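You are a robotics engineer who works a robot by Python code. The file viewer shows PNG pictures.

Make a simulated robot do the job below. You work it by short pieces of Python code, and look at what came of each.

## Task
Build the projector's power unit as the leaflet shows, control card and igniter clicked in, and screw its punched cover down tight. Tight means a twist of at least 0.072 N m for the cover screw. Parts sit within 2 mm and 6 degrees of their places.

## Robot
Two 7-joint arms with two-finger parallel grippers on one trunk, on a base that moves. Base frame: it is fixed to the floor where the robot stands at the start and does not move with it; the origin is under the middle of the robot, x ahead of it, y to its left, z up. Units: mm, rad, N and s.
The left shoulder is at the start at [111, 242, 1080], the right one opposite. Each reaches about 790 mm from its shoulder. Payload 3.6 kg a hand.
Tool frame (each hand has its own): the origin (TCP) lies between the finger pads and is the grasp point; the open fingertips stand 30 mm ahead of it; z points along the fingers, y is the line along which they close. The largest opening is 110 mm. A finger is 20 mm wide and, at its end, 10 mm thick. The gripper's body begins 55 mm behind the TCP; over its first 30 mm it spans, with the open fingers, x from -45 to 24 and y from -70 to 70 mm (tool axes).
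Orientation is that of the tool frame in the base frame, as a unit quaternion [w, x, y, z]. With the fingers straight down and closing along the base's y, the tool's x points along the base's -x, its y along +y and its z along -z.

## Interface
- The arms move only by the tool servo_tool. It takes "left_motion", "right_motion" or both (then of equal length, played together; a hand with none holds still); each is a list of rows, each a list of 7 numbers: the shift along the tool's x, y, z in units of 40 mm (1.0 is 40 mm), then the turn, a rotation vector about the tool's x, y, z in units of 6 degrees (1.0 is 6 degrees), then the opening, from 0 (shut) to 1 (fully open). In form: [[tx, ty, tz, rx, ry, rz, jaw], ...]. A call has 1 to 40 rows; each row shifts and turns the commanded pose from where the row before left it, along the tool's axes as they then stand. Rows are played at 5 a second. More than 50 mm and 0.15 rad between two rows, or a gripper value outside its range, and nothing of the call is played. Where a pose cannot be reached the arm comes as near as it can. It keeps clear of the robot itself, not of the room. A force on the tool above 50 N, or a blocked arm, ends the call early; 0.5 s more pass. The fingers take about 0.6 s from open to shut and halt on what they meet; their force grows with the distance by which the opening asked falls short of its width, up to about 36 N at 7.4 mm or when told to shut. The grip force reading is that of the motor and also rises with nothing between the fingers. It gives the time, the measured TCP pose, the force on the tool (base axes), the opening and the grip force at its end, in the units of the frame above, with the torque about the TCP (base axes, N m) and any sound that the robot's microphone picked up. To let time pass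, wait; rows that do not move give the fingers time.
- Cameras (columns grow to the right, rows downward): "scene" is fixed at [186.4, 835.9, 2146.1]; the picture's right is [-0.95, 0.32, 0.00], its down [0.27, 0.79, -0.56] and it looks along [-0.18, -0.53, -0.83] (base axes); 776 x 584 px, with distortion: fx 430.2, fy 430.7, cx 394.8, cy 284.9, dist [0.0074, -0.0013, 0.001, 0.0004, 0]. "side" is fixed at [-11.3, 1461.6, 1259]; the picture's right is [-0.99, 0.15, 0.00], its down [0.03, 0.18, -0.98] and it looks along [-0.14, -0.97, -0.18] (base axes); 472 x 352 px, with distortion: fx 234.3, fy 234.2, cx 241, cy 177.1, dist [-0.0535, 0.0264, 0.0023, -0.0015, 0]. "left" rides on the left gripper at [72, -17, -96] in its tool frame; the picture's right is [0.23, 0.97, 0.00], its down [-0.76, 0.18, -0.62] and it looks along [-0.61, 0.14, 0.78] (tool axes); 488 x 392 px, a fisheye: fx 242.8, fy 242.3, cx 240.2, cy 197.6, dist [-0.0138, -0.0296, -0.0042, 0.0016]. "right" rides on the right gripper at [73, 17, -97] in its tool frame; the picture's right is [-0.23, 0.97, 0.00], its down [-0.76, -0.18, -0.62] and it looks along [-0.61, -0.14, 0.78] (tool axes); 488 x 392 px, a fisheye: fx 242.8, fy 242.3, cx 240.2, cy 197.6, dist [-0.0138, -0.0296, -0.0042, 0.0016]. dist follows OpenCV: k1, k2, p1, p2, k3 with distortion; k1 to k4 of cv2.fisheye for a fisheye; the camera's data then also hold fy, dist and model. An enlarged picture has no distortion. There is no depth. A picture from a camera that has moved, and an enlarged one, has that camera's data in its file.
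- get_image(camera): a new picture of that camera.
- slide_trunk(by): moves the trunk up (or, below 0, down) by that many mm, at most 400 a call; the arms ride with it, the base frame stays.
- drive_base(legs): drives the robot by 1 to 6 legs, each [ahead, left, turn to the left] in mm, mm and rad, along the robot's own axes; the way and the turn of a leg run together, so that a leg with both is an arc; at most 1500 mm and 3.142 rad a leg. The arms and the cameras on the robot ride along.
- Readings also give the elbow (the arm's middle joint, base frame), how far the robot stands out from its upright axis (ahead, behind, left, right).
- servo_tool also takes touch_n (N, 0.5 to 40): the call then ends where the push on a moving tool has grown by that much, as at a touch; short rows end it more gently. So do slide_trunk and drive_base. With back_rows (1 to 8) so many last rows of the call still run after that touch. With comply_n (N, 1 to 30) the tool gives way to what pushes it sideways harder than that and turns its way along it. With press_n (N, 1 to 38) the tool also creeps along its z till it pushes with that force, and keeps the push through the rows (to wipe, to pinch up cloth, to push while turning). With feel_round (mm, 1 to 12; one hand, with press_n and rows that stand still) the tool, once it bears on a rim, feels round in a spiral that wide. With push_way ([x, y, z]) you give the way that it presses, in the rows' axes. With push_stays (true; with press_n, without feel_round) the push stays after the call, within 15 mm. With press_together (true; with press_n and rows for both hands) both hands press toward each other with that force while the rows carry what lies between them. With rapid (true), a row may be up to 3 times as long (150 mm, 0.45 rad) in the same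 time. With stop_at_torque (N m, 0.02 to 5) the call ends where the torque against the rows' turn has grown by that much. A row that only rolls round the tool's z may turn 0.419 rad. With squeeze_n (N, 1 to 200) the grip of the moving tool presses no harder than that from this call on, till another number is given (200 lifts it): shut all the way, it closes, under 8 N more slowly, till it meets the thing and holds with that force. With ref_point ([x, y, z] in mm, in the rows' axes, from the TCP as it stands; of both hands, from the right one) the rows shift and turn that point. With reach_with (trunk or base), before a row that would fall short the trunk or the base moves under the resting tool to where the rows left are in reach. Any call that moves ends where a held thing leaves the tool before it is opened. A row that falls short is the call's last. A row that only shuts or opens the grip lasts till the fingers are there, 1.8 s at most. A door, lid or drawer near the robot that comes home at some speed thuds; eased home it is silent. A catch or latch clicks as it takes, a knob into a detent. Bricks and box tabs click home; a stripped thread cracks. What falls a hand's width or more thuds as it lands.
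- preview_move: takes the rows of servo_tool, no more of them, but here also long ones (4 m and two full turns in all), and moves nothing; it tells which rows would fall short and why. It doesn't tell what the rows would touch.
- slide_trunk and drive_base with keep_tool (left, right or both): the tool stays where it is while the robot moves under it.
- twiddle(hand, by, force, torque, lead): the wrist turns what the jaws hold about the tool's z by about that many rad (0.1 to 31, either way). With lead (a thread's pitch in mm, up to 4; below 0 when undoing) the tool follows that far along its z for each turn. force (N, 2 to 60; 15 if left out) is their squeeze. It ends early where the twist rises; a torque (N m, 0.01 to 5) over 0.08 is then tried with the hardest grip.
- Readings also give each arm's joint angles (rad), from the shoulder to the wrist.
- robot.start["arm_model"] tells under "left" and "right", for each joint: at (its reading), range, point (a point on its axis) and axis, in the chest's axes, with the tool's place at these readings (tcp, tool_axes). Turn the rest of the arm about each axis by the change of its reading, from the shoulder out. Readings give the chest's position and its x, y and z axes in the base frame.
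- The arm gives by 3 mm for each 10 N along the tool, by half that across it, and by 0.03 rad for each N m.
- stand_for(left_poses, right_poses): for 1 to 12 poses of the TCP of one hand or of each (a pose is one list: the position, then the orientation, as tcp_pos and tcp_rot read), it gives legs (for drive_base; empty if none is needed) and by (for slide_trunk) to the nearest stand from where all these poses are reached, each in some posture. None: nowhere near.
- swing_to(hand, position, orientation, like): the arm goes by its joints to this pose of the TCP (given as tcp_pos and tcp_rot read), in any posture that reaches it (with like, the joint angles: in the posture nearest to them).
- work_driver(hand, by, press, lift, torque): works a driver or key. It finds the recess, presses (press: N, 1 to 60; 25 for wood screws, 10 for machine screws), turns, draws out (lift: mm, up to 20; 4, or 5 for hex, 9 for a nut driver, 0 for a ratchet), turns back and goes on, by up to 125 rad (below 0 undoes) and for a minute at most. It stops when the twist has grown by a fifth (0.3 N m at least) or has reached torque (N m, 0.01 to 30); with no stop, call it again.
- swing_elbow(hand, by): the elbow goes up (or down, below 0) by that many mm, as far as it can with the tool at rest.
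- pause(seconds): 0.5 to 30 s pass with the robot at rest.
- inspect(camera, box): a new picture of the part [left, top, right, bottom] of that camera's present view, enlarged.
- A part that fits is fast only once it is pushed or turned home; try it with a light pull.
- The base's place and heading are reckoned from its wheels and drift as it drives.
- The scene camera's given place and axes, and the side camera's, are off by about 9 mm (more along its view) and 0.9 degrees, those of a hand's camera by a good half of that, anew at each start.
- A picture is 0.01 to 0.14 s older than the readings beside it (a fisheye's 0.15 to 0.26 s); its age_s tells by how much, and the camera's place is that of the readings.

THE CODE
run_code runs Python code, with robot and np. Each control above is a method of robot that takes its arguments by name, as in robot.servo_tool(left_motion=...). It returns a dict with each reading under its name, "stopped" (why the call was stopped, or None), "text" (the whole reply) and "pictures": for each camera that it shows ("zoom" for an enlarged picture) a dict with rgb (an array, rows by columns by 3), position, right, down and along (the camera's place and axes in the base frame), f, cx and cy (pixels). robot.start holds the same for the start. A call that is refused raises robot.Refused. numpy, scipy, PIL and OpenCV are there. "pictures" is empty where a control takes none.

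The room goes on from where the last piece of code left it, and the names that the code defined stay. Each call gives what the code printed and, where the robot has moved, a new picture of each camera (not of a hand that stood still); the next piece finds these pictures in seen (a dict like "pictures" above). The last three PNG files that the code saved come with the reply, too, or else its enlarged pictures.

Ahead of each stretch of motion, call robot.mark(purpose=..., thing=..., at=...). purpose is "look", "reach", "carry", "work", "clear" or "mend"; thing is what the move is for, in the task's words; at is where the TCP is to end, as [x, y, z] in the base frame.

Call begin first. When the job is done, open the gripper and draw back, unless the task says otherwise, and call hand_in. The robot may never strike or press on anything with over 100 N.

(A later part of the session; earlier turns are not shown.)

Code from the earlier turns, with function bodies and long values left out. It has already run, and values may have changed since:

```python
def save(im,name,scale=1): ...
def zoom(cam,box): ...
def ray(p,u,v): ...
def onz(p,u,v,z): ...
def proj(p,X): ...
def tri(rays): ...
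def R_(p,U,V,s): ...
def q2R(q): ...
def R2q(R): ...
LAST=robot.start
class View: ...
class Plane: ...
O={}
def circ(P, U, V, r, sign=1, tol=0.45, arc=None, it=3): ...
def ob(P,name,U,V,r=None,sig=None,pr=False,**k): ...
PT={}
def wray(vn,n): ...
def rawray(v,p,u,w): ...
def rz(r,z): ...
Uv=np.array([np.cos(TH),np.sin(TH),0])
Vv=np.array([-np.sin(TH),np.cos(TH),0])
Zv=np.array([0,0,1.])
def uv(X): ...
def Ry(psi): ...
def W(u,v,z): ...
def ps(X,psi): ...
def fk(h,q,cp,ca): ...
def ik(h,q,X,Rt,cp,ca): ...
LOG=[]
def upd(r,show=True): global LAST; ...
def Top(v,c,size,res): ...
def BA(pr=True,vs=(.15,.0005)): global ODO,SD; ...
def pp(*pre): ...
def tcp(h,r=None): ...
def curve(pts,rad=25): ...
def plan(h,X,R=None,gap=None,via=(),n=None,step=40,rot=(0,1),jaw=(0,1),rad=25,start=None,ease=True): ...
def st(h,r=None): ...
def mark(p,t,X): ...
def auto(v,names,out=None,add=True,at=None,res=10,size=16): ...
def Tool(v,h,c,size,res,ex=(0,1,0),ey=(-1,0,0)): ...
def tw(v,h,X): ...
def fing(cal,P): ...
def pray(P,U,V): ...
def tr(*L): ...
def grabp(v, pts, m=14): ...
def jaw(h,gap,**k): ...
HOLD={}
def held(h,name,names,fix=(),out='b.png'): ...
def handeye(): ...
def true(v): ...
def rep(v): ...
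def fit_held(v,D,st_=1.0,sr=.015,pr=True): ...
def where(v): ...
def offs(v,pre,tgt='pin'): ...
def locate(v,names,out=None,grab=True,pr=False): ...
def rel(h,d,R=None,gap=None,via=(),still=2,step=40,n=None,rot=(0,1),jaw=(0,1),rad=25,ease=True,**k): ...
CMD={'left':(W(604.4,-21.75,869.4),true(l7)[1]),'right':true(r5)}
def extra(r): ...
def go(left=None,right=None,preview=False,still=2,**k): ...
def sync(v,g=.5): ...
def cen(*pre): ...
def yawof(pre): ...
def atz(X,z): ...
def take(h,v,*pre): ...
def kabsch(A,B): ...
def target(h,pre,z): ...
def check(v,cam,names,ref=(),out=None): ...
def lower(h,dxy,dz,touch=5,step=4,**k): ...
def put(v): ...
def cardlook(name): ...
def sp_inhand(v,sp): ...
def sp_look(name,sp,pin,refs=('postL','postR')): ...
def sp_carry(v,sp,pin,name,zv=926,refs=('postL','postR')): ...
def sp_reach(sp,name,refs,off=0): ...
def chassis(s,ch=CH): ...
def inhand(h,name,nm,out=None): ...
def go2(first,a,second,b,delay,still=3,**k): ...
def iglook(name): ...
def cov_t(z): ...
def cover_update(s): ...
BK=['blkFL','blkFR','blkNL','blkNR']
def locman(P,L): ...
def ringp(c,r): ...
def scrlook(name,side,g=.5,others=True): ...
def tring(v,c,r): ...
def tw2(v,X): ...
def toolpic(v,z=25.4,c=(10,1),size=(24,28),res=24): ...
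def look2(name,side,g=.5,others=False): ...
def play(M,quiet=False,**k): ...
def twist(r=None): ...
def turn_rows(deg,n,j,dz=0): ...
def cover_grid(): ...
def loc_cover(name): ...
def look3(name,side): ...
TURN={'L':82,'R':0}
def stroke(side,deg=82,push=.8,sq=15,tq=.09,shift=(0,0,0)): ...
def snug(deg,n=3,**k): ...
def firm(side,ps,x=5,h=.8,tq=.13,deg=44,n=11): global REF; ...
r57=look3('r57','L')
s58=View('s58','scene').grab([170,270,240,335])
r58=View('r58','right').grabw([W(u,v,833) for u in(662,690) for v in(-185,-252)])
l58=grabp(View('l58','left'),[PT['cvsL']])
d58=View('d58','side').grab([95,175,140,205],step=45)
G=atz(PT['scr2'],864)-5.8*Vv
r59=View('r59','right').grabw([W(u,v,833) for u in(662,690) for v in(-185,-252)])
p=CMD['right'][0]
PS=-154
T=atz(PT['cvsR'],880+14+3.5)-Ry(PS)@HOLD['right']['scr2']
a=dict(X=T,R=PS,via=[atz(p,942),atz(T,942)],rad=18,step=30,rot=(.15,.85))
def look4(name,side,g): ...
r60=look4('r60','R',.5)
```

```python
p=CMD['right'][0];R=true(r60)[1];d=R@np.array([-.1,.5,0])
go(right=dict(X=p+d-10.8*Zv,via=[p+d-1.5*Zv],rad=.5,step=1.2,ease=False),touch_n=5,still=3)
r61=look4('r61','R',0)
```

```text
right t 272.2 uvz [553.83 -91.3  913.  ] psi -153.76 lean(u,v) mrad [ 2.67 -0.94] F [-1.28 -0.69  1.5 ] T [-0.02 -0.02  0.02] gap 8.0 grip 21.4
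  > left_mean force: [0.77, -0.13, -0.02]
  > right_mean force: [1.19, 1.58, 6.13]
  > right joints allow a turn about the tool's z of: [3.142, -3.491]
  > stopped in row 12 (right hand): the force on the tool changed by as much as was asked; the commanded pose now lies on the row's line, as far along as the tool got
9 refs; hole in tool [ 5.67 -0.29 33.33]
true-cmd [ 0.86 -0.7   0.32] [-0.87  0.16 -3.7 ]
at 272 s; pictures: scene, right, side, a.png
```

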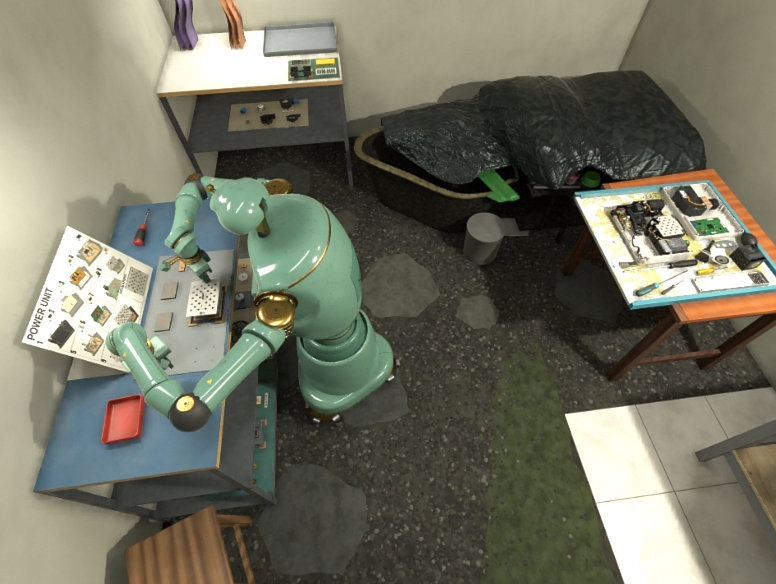

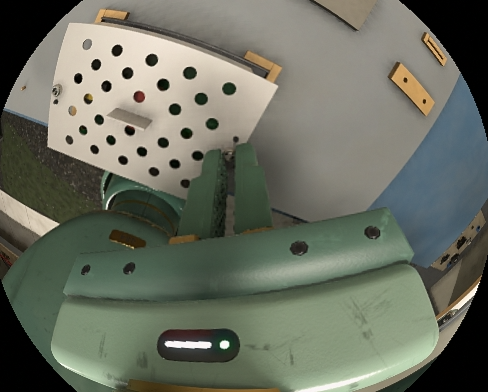

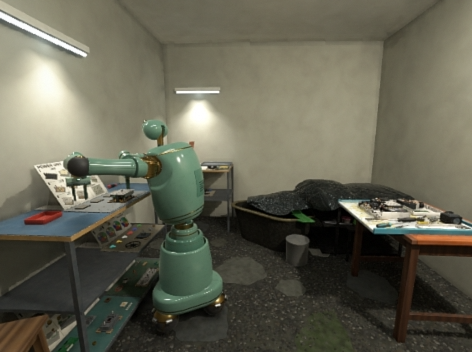

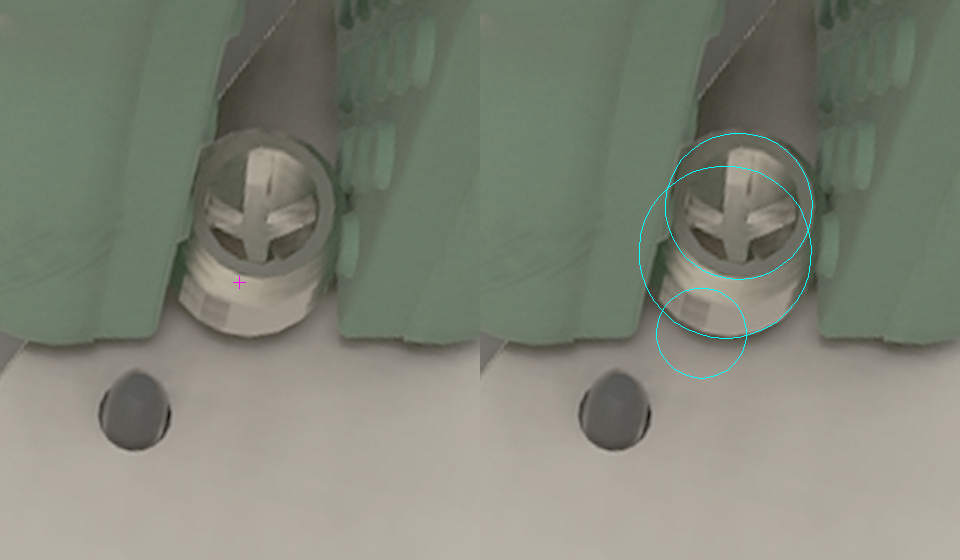

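```python
CMD['right']=true(r61);mark('work','cover screw',CMD['right'][0]-2.3*Zv)
REF=[5.67,-.29,27]
play({'right':[[0,0,1.8/40,0,0,0,0]]+turn_rows(79,6,0,.2)},ref_point=REF,stop_at_torque=.12);TURN['R']=79
assert not LAST['stopped']
sh=CMD['right'][1]@np.array([-.7,0,0]);REF=[6.37,-.29,27]
for i in range(3):
    if not stroke('R',push=.6,shift=sh if i==0 else(0,0,0)): break
r62=look3('r62','R')
```

```text
right t 274.1 uvz [555.1  -84.98 913.1 ] psi 127.13 lean(u,v) mrad [4.37 0.97] F [0.8 1.  3.7] T [ 0.02 -0.01  0.03] gap 8.0 grip 21.1
  > right joints allow a turn about the tool's z of: [1.745, -4.887]
t 279.7 turned 161 gap 7.8 7.8 z 911.9 911.3 F [-2.    3.04  0.8 ] [1.73 2.84 1.5 ] twist -0.013 -0.041
t 283.9 turned 243 gap 8.5 7.7 z 911.8 911.0 F [ 1.18 -0.25  1.7 ] [ 1.53 -2.32  1.3 ] twist 0.026 0.016
t 287.9 turned 325 gap 8.5 8.1 z 911.9 910.4 F [ 0.51  1.85 -0.5 ] [ 0.68 -0.77  2.5 ] twist 0.004 0.041
7 refs; hole in tool [ 6.15  0.14 30.82] true-cmd [ 0.09 -0.14 -0.52]
at 288 s; pictures: scene, right, side, a.png
```

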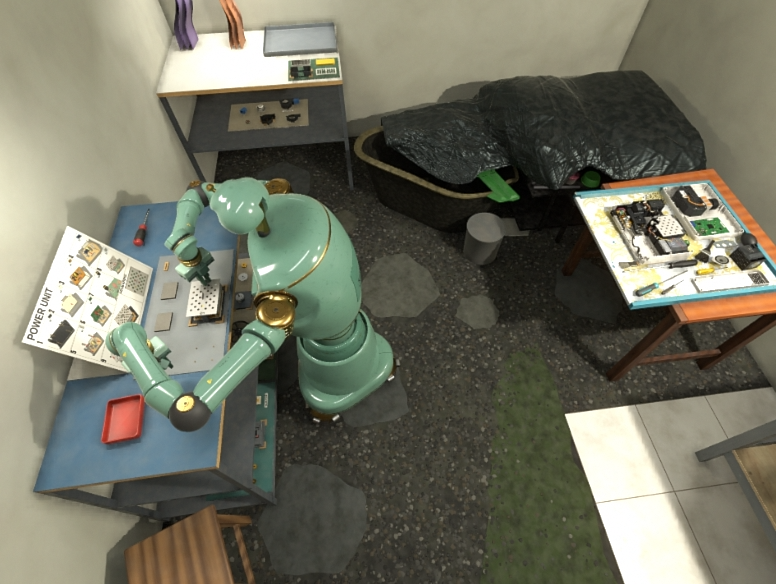

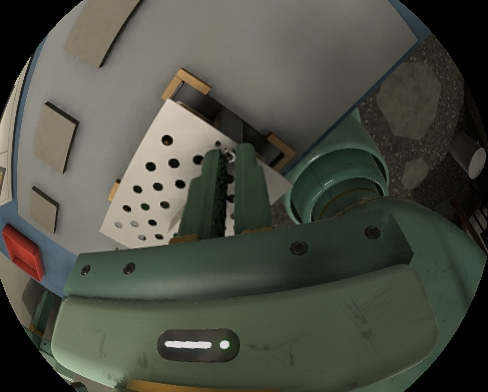

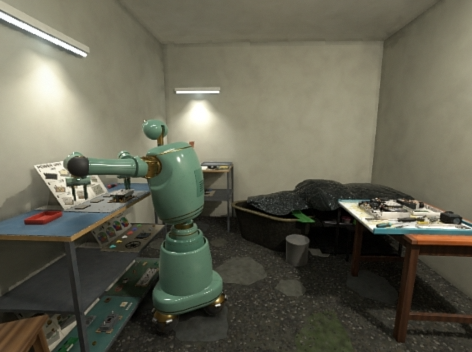

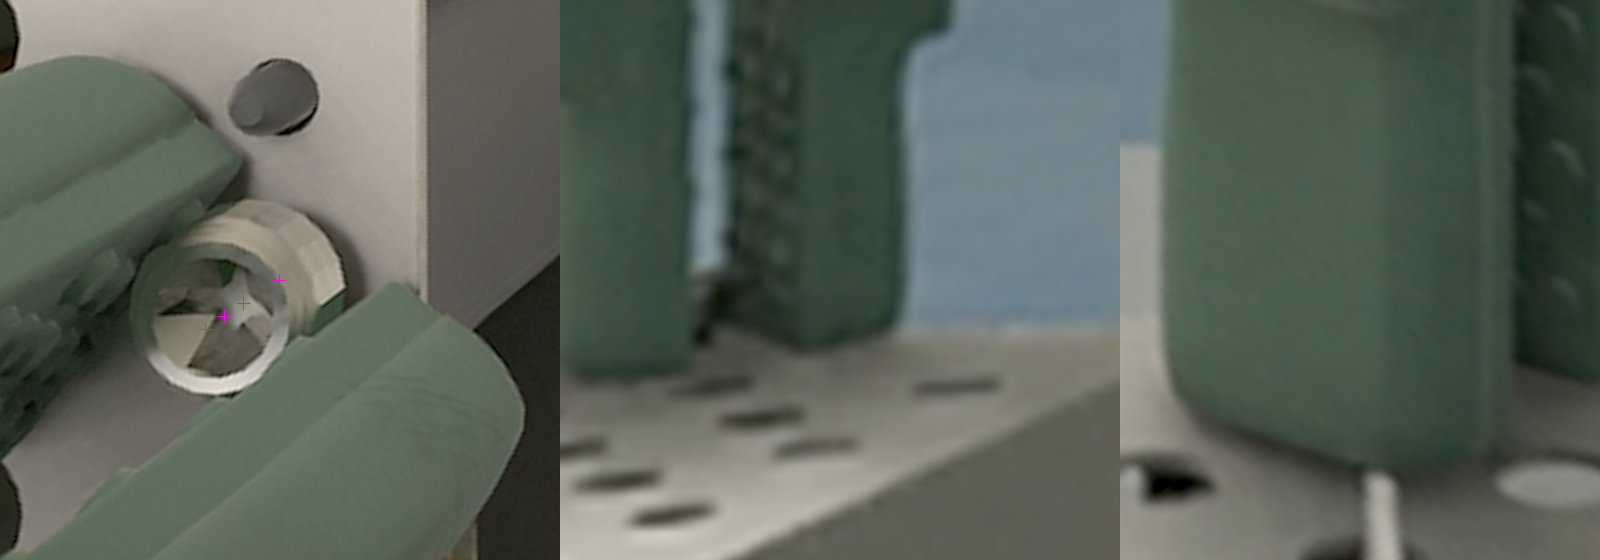

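```python
sh=CMD['right'][1]@np.array([-.3,0,-.4])
for i in range(19):
    ok=stroke('R',push=.5,shift=sh);sh=np.zeros(3)
    if not ok: break
    if i in(6,12):
        v,n=loc_cover('rt%d'%i);p,R=true(v);h=(PT['cvsR']-p)@R;print('hole in tool',h,n)
        if n>=4 and abs(h[0]-6.5)>1: sh=R@np.array([(h[0]-6.5)*.7,0,0])
r63=look3('r63','R')
```

```text
t 292.3 turned 407 gap 8.2 7.8 z 912.1 911.8 F [0.54 0.32 0.  ] [ 1.54 -1.4   0.  ] twist 0.011 0.001
t 297.0 turned 489 gap 7.9 7.8 z 913.3 911.6 F [ 2.1  -0.25  0.  ] [-0.03 -0.31 -0.4 ] twist 0.041 -0.008
t 301.3 turned 571 gap 8.5 7.7 z 912.5 911.9 F [-2.6   0.66 -0.4 ] [-0.17 -0.14  1.3 ] twist 0.006 0.001
t 305.5 turned 653 gap 8.3 7.9 z 913.2 910.8 F [0.18 1.06 0.2 ] [-0.4  -1.42  2.4 ] twist -0.004 -0.021
t 309.8 turned 735 gap 8.3 8.0 z 914.0 912.4 F [-1.34 -0.91  1.4 ] [ 0.9  -1.75  2.3 ] twist 0.018 -0.025
t 314.0 turned 817 gap 8.0 8.1 z 911.4 912.0 F [-1.72 -0.07  0.  ] [ 2.34 -1.33  4.2 ] twist -0.028 -0.002
t 318.4 turned 899 gap 8.6 7.9 z 912.3 912.5 F [ 0.46 -1.64  0.  ] [0.52 0.42 4.1 ] twist -0.011 0.016
hole in tool [ 6.9  -0.04 32.34] 7
t 323.5 turned 981 gap 8.3 8.3 z 912.3 912.6 F [ 0.62 -0.48  0.9 ] [ 1.02 -0.9   1.9 ] twist -0.005 -0.029
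t 327.7 turned 1063 gap 8.3 8.2 z 912.9 912.3 F [ 1.27 -0.64  2.5 ] [ 2.37 -1.01  2.4 ] twist 0.018 0.006
t 332.1 turned 1145 gap 8.3 8.2 z 912.1 911.6 F [ 0.62  0.44 -0.3 ] [ 2.78 -1.95 -0.5 ] twist -0.009 0.039
t 336.5 turned 1227 gap 8.2 8.1 z 912.4 911.6 F [-1.31 -0.08  1.9 ] [ 2.6 -2.5  0.5] twist -0.045 0.042
t 340.7 turned 1309 gap 8.1 8.0 z 912.7 912.7 F [-1.32 -0.5   1.9 ] [-0.2  -0.04  1.1 ] twist 0.006 -0.009
t 345.3 turned 1391 gap 8.0 7.5 z 912.4 912.5 F [-0.8 -1.   1.2] [-0.82  0.02  0.8 ] twist 0.001 0.003
hole in tool [ 4.97 -1.72 32.22] 0
t 349.9 turned 1473 gap 7.9 7.9 z 911.8 910.7 F [ 1.12 -0.88  2.1 ] [ 1.66 -1.48  1.3 ] twist 0.019 -0.019
t 354.3 turned 1555 gap 7.8 7.4 z 911.8 912.0 F [ 1.08 -1.2   0.5 ] [ 1.67 -1.99  1.7 ] twist -0.030 -0.016
t 358.7 turned 1637 gap 7.8 7.5 z 912.8 911.8 F [-0.3  -0.48  0.2 ] [1.61 0.15 1.1 ] twist 0.021 0.023
t 363.4 turned 1719 gap 7.5 7.6 z 912.9 913.0 F [-0.18  3.14  0.2 ] [ 1.17 -0.66  2.3 ] twist -0.005 0.029
t 367.5 turned 1801 gap 7.8 7.5 z 912.4 911.5 F [0.95 0.82 1.6 ] [ 2.14 -3.22  3.5 ] twist 0.000 0.078
  > stopped in row 6 (right hand): the torque grew by the amount asked; the commanded pose is now the measured one
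t 372.8 turned 1883 gap 7.5 7.6 z 911.3 912.3 F [-1.16  0.15  0.3 ] [-0.73 -0.88 -0.5 ] twist -0.036 0.007
9 refs; hole in tool [ 6.69 -0.06 31.99] true-cmd [-0.07 -0.7  -0.34]
at 373 s; pictures: scene, right, side, a.png
```

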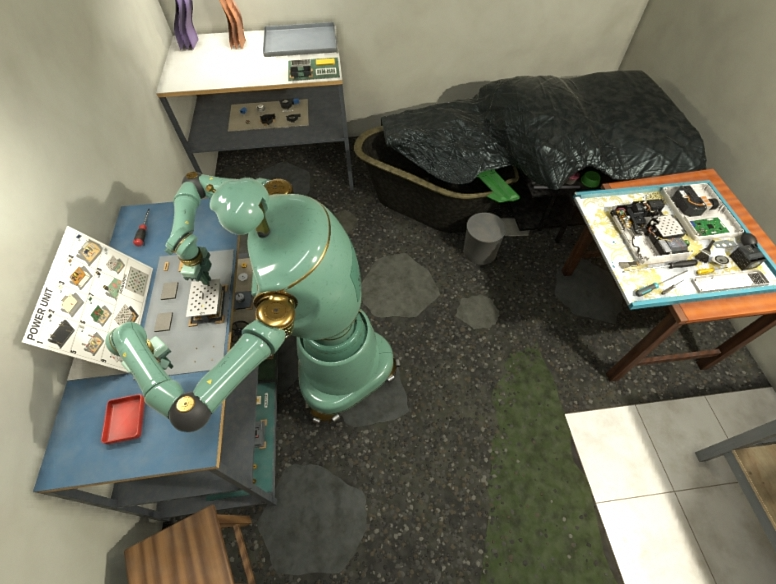

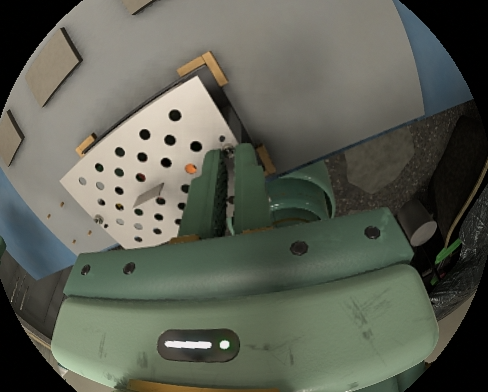

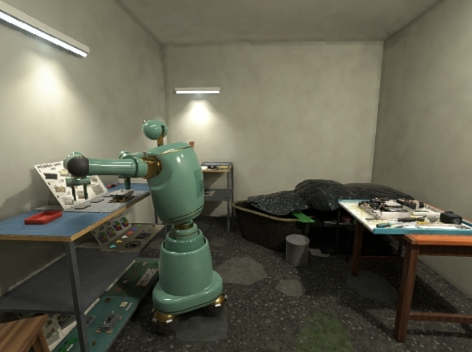

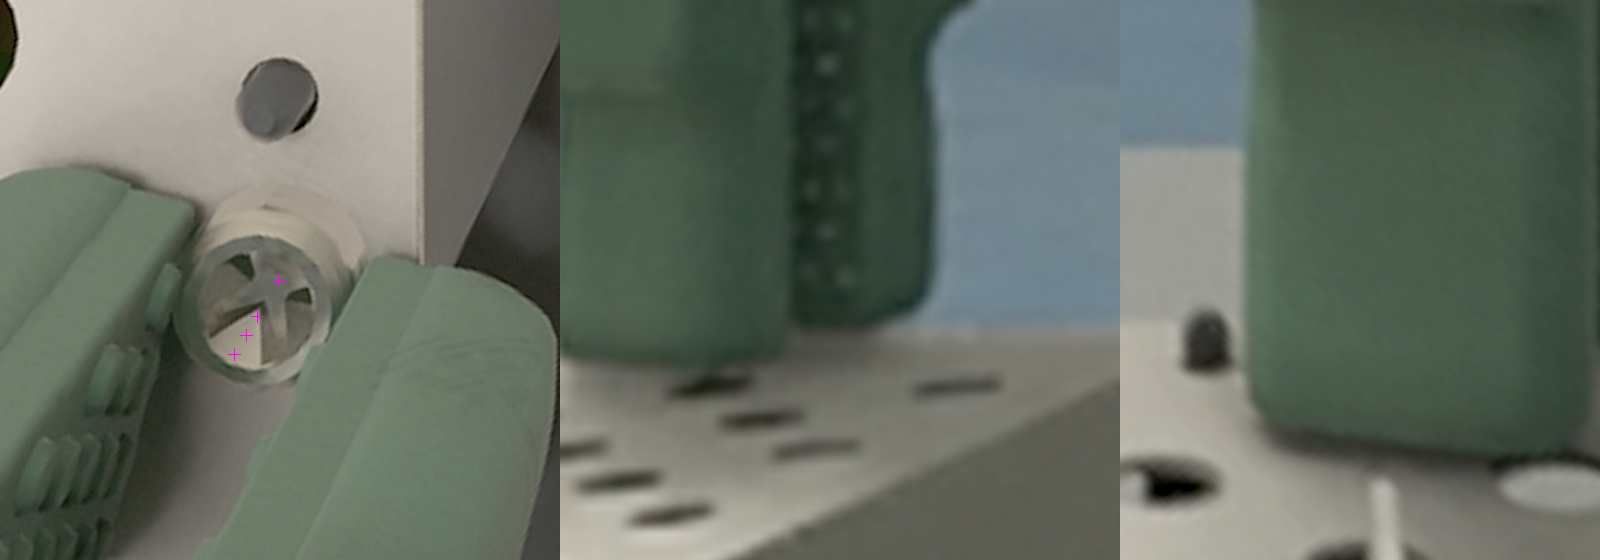

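```python
CMD['right']=true(r63);hole=PT['cvsR']+.3*Uv;REF=[5,-.1,27];ps=-168
jaw('right',15)
go(right=dict(X=hole-Ry(ps)@np.array([5,-.1,31.3]),R=ps),still=2)
fz=LAST['right_mean force'][2]
if fz>1.2: go(right=dict(X=CMD['right'][0]+.35*fz*Zv),still=0)
jaw('right',0,squeeze_n=200)
r64=look3('r64','R');im0=O['r64'].show(None,gamma=.7)
r=play({'right':turn_rows(48,14,0)},ref_point=REF,stop_at_torque=.145);print('twist',twist())
r65=look3('r65','R');save(np.hstack([im0,O['r65'].show(None,gamma=.7)]),'a.png')
```

```text
right t 373.3 uvz [552.9  -84.75 913.3 ] psi 153.65 lean(u,v) mrad [ 3.94 -4.05] F [ 0.66  0.25 -0.4 ] T [-0.01  0.03  0.02] gap 14.6 grip 0.0
  > left_mean force: [-0.12, 0.16, -0.02]
  > right_mean force: [-0.07, -0.41, -0.37]
  > right joints allow a turn about the tool's z of: [2.094, -4.363]
right t 375.4 uvz [555.82 -91.07 910.9 ] psi -167.37 lean(u,v) mrad [-1.89 -0.64] F [0.09 0.53 0.4 ] T [-0.04  0.01 -0.01] gap 14.6 grip 0.0
  > left_mean force: [0.15, -0.02, -0.21]
  > right_mean force: [0.02, -0.22, -0.67]
  > right joints allow a turn about the tool's z of: [2.793, -3.665]
right t 376.0 uvz [555.8  -90.97 910.9 ] psi -167.48 lean(u,v) mrad [-1.89 -0.64] F [ 1.46 -0.6   1.9 ] T [-0.03 -0.03  0.  ] gap 7.7 grip 35.5
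  > left_mean force: [0.11, 0.1, 0.25]
  > right_mean force: [-0.02, -0.55, 0.83]
  > right joints allow a turn about the tool's z of: [2.793, -3.665]
9 refs; hole in tool [ 4.49 -0.13 31.64] true-cmd [0.18 0.09 0.33]
right t 380.7 uvz [553.32 -87.63 912.4 ] psi 149.62 lean(u,v) mrad [4.09 1.8 ] F [ 1.89 -0.2   0.6 ] T [ 0.02 -0.06 -0.04] gap 7.6 grip 35.4
  > right joints allow a turn about the tool's z of: [2.094, -4.538]
  > stopped in row 14 (right hand): the torque grew by the amount asked; the commanded pose is now the measured one
twist -0.04166396117910857
8 refs; hole in tool [ 4.4  -0.07 32.02] true-cmd [ 1.32  0.57 -0.4 ]
at 381 s; pictures: scene, right, side, a.png
```

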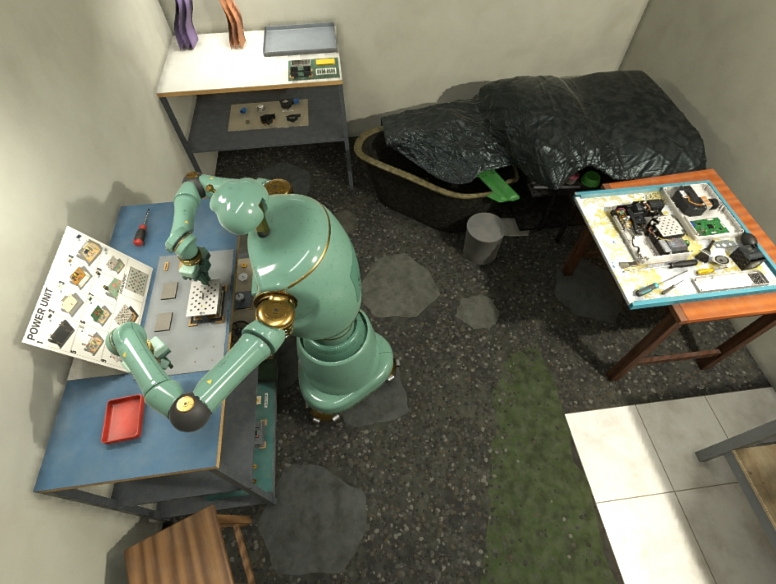

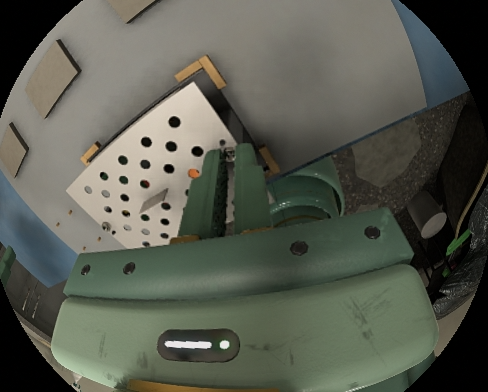

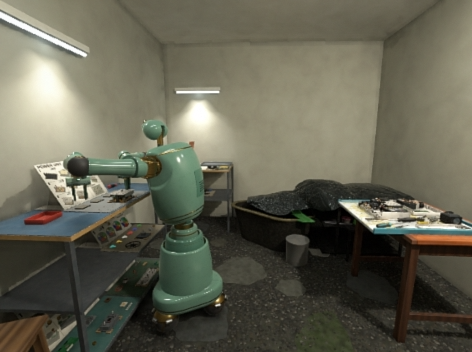

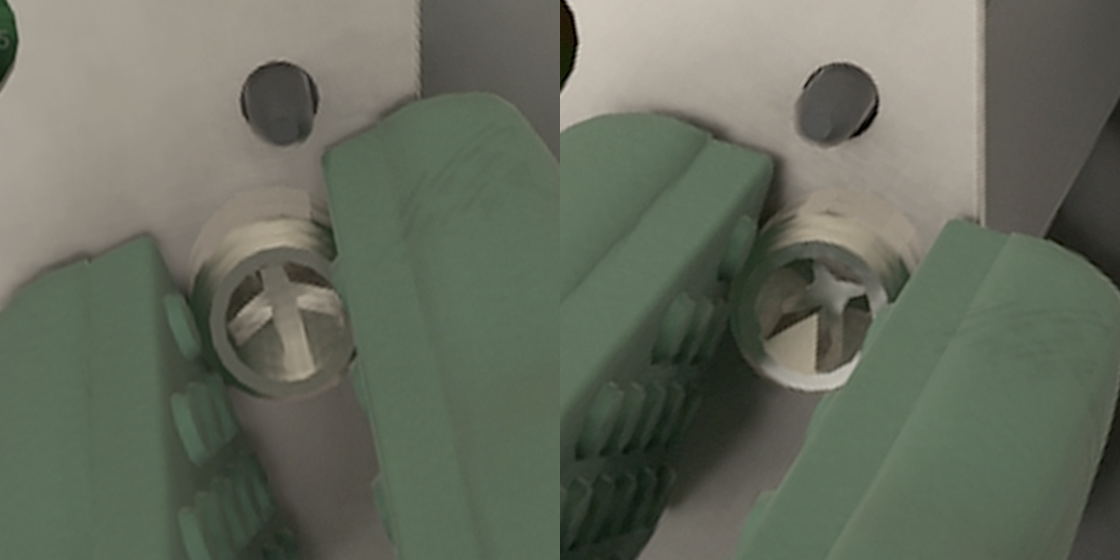

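```python
CMD['right']=true(r65);ps=-169
jaw('right',15)
go(right=dict(X=hole-Ry(ps)@np.array([5,-.1,30.6]),R=ps),still=2)
fz=LAST['right_mean force'][2]
if fz>1.5: go(right=dict(X=CMD['right'][0]+.3*fz*Zv),still=0)
jaw('right',0,squeeze_n=200)
r66=look3('r66','R');im0=O['r66'].show(None,gamma=.7)
r=play({'right':turn_rows(42,6,0)},ref_point=REF,stop_at_torque=.15);print('twist',twist())
r67=look3('r67','R');save(np.hstack([im0,O['r67'].show(None,gamma=.7)]),'a.png')
```

```text
right t 381.4 uvz [553.34 -87.21 912.6 ] psi 149.62 lean(u,v) mrad [4.09 1.8 ] F [0.23 0.36 0.2 ] T [0.   0.04 0.  ] gap 15.5 grip 0.1
  > left_mean force: [0.06, 0.06, -0.31]
  > right_mean force: [0.11, -0.25, -0.22]
  > right joints allow a turn about the tool's z of: [2.094, -4.538]
right t 383.4 uvz [553.78 -90.19 910.9 ] psi -168.64 lean(u,v) mrad [0. 0.] F [ 1.04 -1.    1.4 ] T [-0.01 -0.01 -0.02] gap 15.5 grip 0.1
  > left_mean force: [-0.05, -0.24, -0.22]
  > right_mean force: [-0.36, -0.61, 1.4]
  > right joints allow a turn about the tool's z of: [2.793, -3.665]
right t 384.0 uvz [553.53 -89.94 911.  ] psi -168.64 lean(u,v) mrad [0. 0.] F [ 0.65 -0.16  2.1 ] T [ 0.03 -0.   -0.01] gap 7.9 grip 36.0
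  > left_mean force: [-0.28, -0.13, 0.07]
  > right_mean force: [0.95, -0.78, 1.66]
  > right joints allow a turn about the tool's z of: [2.793, -3.665]
9 refs; hole in tool [ 4.75 -0.21 31.13] true-cmd [-0.02  0.    0.53]
right t 386.4 uvz [553.76 -86.81 910.6 ] psi 149.62 lean(u,v) mrad [2.19 3.9 ] F [-0.41  0.93  1.3 ] T [0.05 0.11 0.07] gap 7.4 grip 36.4
  > right joints allow a turn about the tool's z of: [2.094, -4.538]
twist 0.06602600571672032
8 refs; hole in tool [ 5.05 -0.05 30.83] true-cmd [-0.4  -0.22  0.23]
at 386 s; pictures: scene, side, a.png
```

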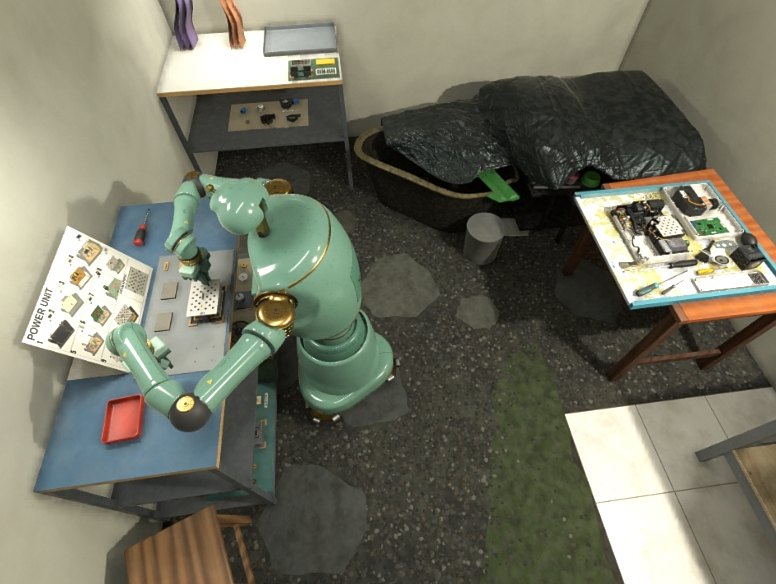

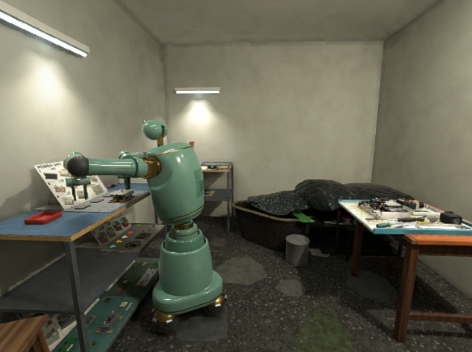

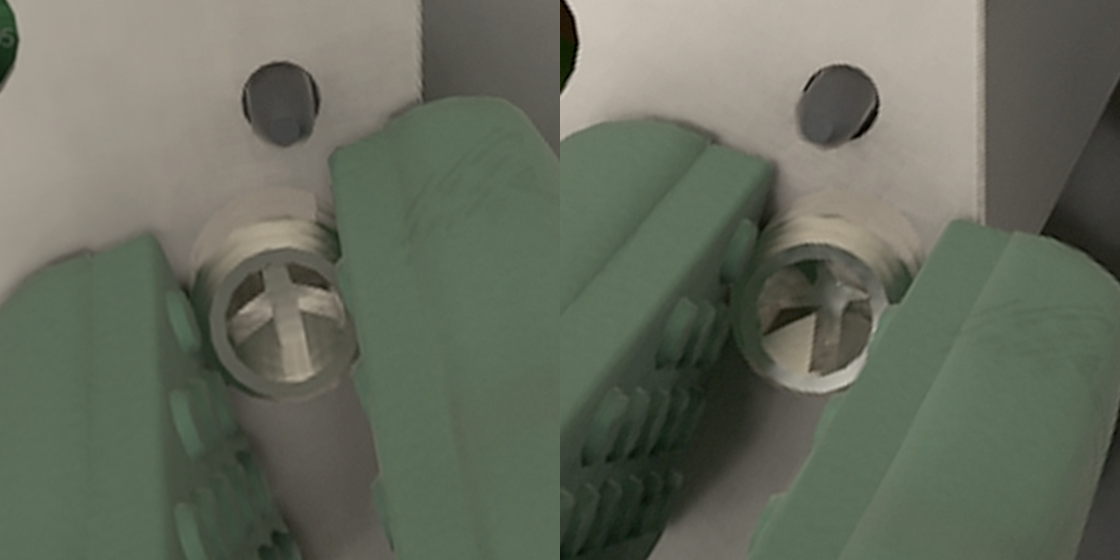

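```python
L=[]
for i in range(6):
    upd(robot.pause(seconds=.5),False);L.append(twist());print(LAST['time'],LAST['right_wrist_torque'],LAST['right_mean force'],LAST['right_finger_gap'],round(L[-1],3))
print(np.mean(L))
T=np.array([r['left_wrist_torque'] for r in LOG if r['time']>120]);print('idle left torque',T.mean(0)*1e3,T.std(0)*1e3)
T=np.array([r['right_wrist_torque'] for r in LOG if r['time']<33 or 49<r['time']<92]);print('idle right torque',T.mean(0)*1e3,T.std(0)*1e3)
```

```text
386.9 [0.03, 0.1, 0.0] [-1.45, 0.51, 1.04] 7.4 0.002
387.4 [0.02, 0.06, -0.01] [-1.14, 0.52, 1.11] 7.4 -0.009
387.9 [0.02, 0.11, 0.03] [-1.01, 0.12, 1.18] 7.4 0.032
388.4 [0.03, 0.05, 0.0] [-0.97, 0.0, 1.42] 7.4 -0.002
388.9 [0.02, 0.07, 0.0] [-0.9, 0.38, 1.63] 7.4 -0.0
389.4 [0.04, 0.11, -0.05] [-1.46, -0.09, 1.33] 7.4 -0.049
-0.004490897526421664
idle left torque [3.01 1.65 2.33] [22.91 20.31 20.7 ]
idle right torque [-0.86  0.29 -0.57] [18.26 19.49 17.88]
at 389 s; pictures: scene, side
```

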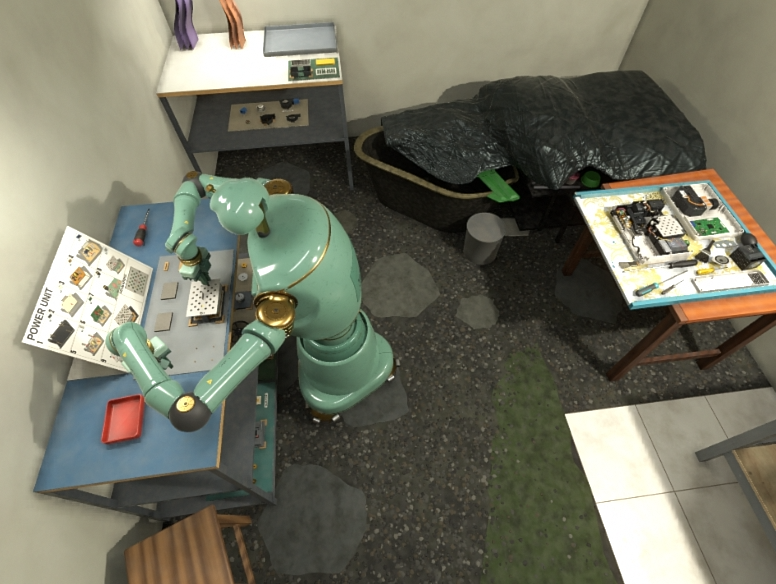

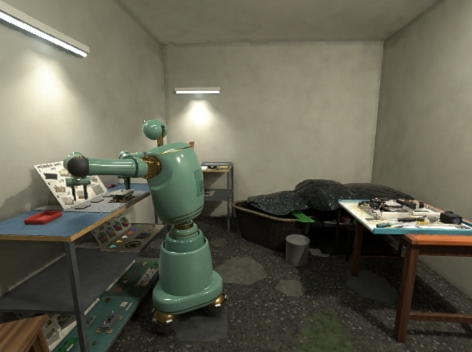

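```python
CMD['right']=true(r67);p=CMD['right'][0];E=W(540,-215,985)
mark('clear','cover screw',E)
jaw('right',16)
go(right=dict(X=E,R=-235,gap=45,via=[atz(p,945)],rad=18,step=32,jaw=(.3,1),rot=(.25,1)),still=3)
s70=View('s70','scene').grab([170,270,240,335]);cover_update(s70)
a=Top(s70,W(552,-15,880),(200,140),4).show(None)
r70=View('r70','right').grabw([W(u,v,z) for u in(505,612) for v in(-100,50) for z in(828,882)])
b=Top(r70,W(552,-45,880),(200,140),4).show(None,gamma=.7)
save(np.hstack([a,b]),'a.png')
d70=View('d70','side').grab([95,170,150,210],step=55)
l70=View('l70','left').grabw([W(u,v,z) for u in(505,612) for v in(-90,50) for z in(828,882)])
save(np.hstack([Plane(d70,W(552,-20,858),(160,100),5,ex=-Uv,ey=-Zv).show(None,gamma=.7),Plane(l70,W(558,35,868),(130,100),5,ex=-Uv,ey=-Zv).show(None,gamma=.7)]),'b.png')
print([l for r in LOG for l in r['text'].split('\n') if 'heard' in l])
```

```text
right t 390.0 uvz [553.67 -86.42 910.6 ] psi 149.62 lean(u,v) mrad [0.19 4.  ] F [-0.1  -0.02  1.5 ] T [-0.02 -0.02  0.01] gap 15.3 grip 0.1
  > left_mean force: [0.12, 0.1, -0.1]
  > right_mean force: [-0.18, 0.4, 1.57]
  > right joints allow a turn about the tool's z of: [2.094, -4.538]
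right t 392.3 uvz [ 536.58 -213.56  985.7 ] psi 123.79 lean(u,v) mrad [-1.93  0.54] F [0.08 0.12 0.7 ] T [-0.02 -0.    0.01] gap 45.7 grip 0.1
  > left_mean force: [0.0, -0.15, -0.18]
  > right_mean force: [-0.18, -0.34, 0.24]
  > right joints allow a turn about the tool's z of: [1.92, -4.538]
s70 cvsR d(u,v) 1.22 -3.78 r 3.17 e 2.39 c 0.51 BAD
s70 cvFL d(u,v) -0.40 -0.35 r 3.87 e 0.54 c 0.94 
s70 cvNL d(u,v) -0.41 -0.46 r 3.85 e 0.74 c 0.96 
s70 cvNR d(u,v) -0.27 -0.59 r 3.94 e 0.32 c 0.95 
s70 cvF3 d(u,v) -0.31 -0.44 r 3.90 e 0.48 c 0.92 
s70 cvN3 d(u,v) -0.40 -0.50 r 3.79 e 0.63 c 0.96 
s70 cvF4 d(u,v) -0.29 -0.48 r 3.86 e 0.68 c 0.87 
cvsL [558.34  41.21 880.  ] [0.43 0.36 0.36]
cvsR [558.77 -88.79 880.  ] [0.53 0.38 0.36]
['heard: snap', 'heard: snap']
at 392 s; pictures: scene, right, side, a.png, b.png
```

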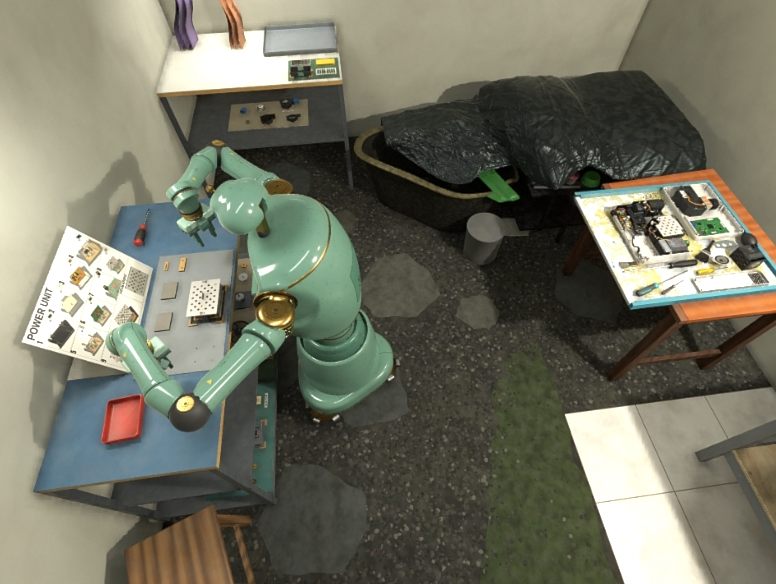

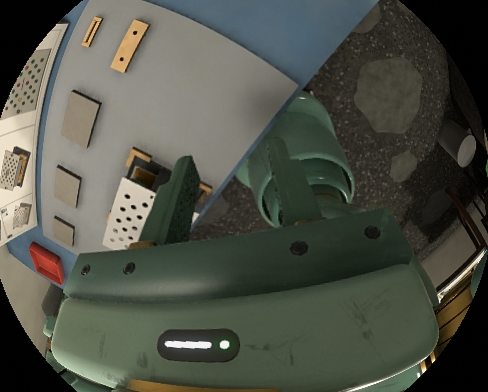

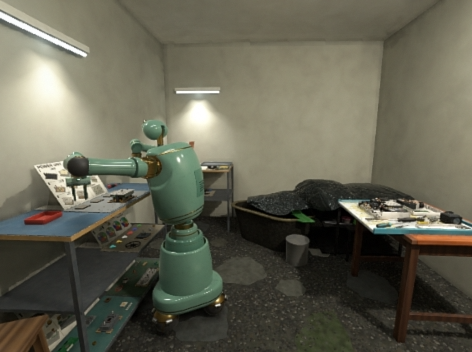

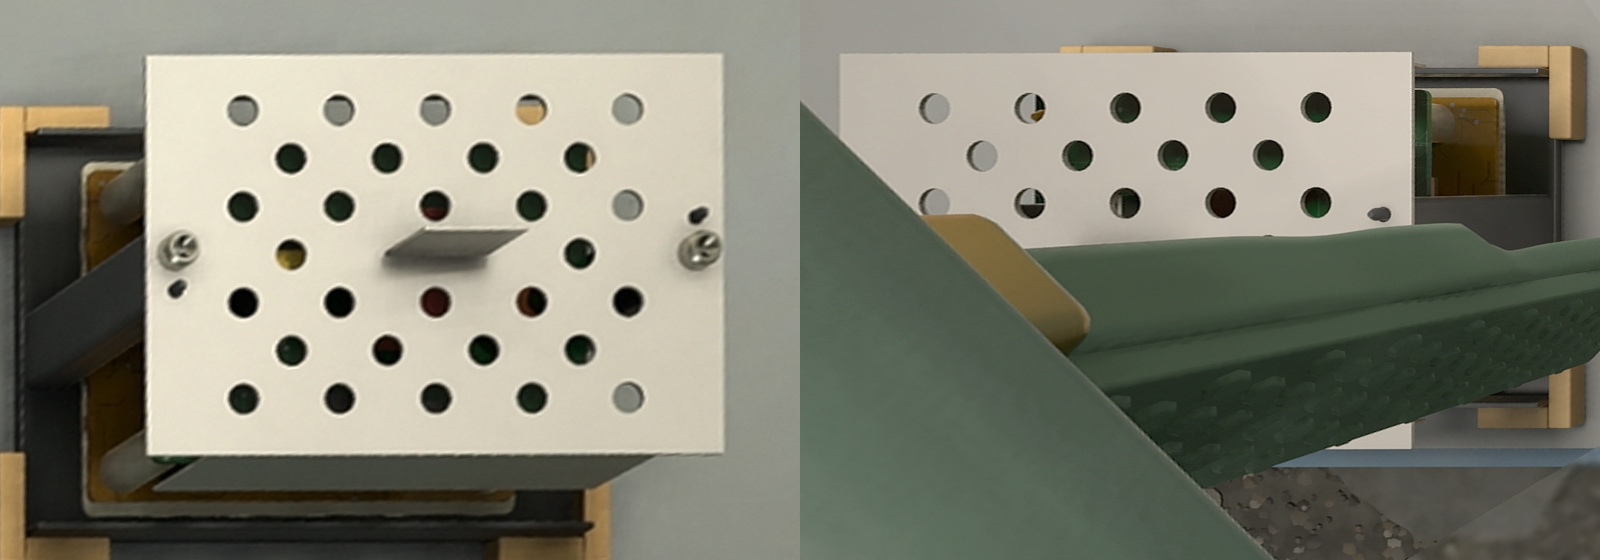

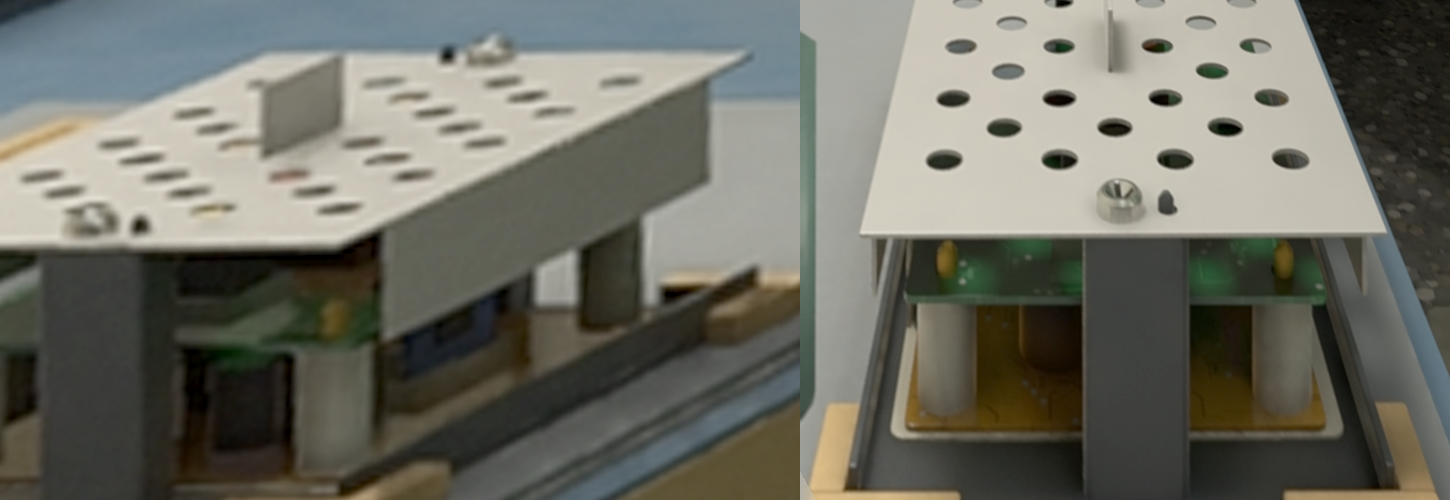

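Request:
hand_in()

```text
Handed in.
```

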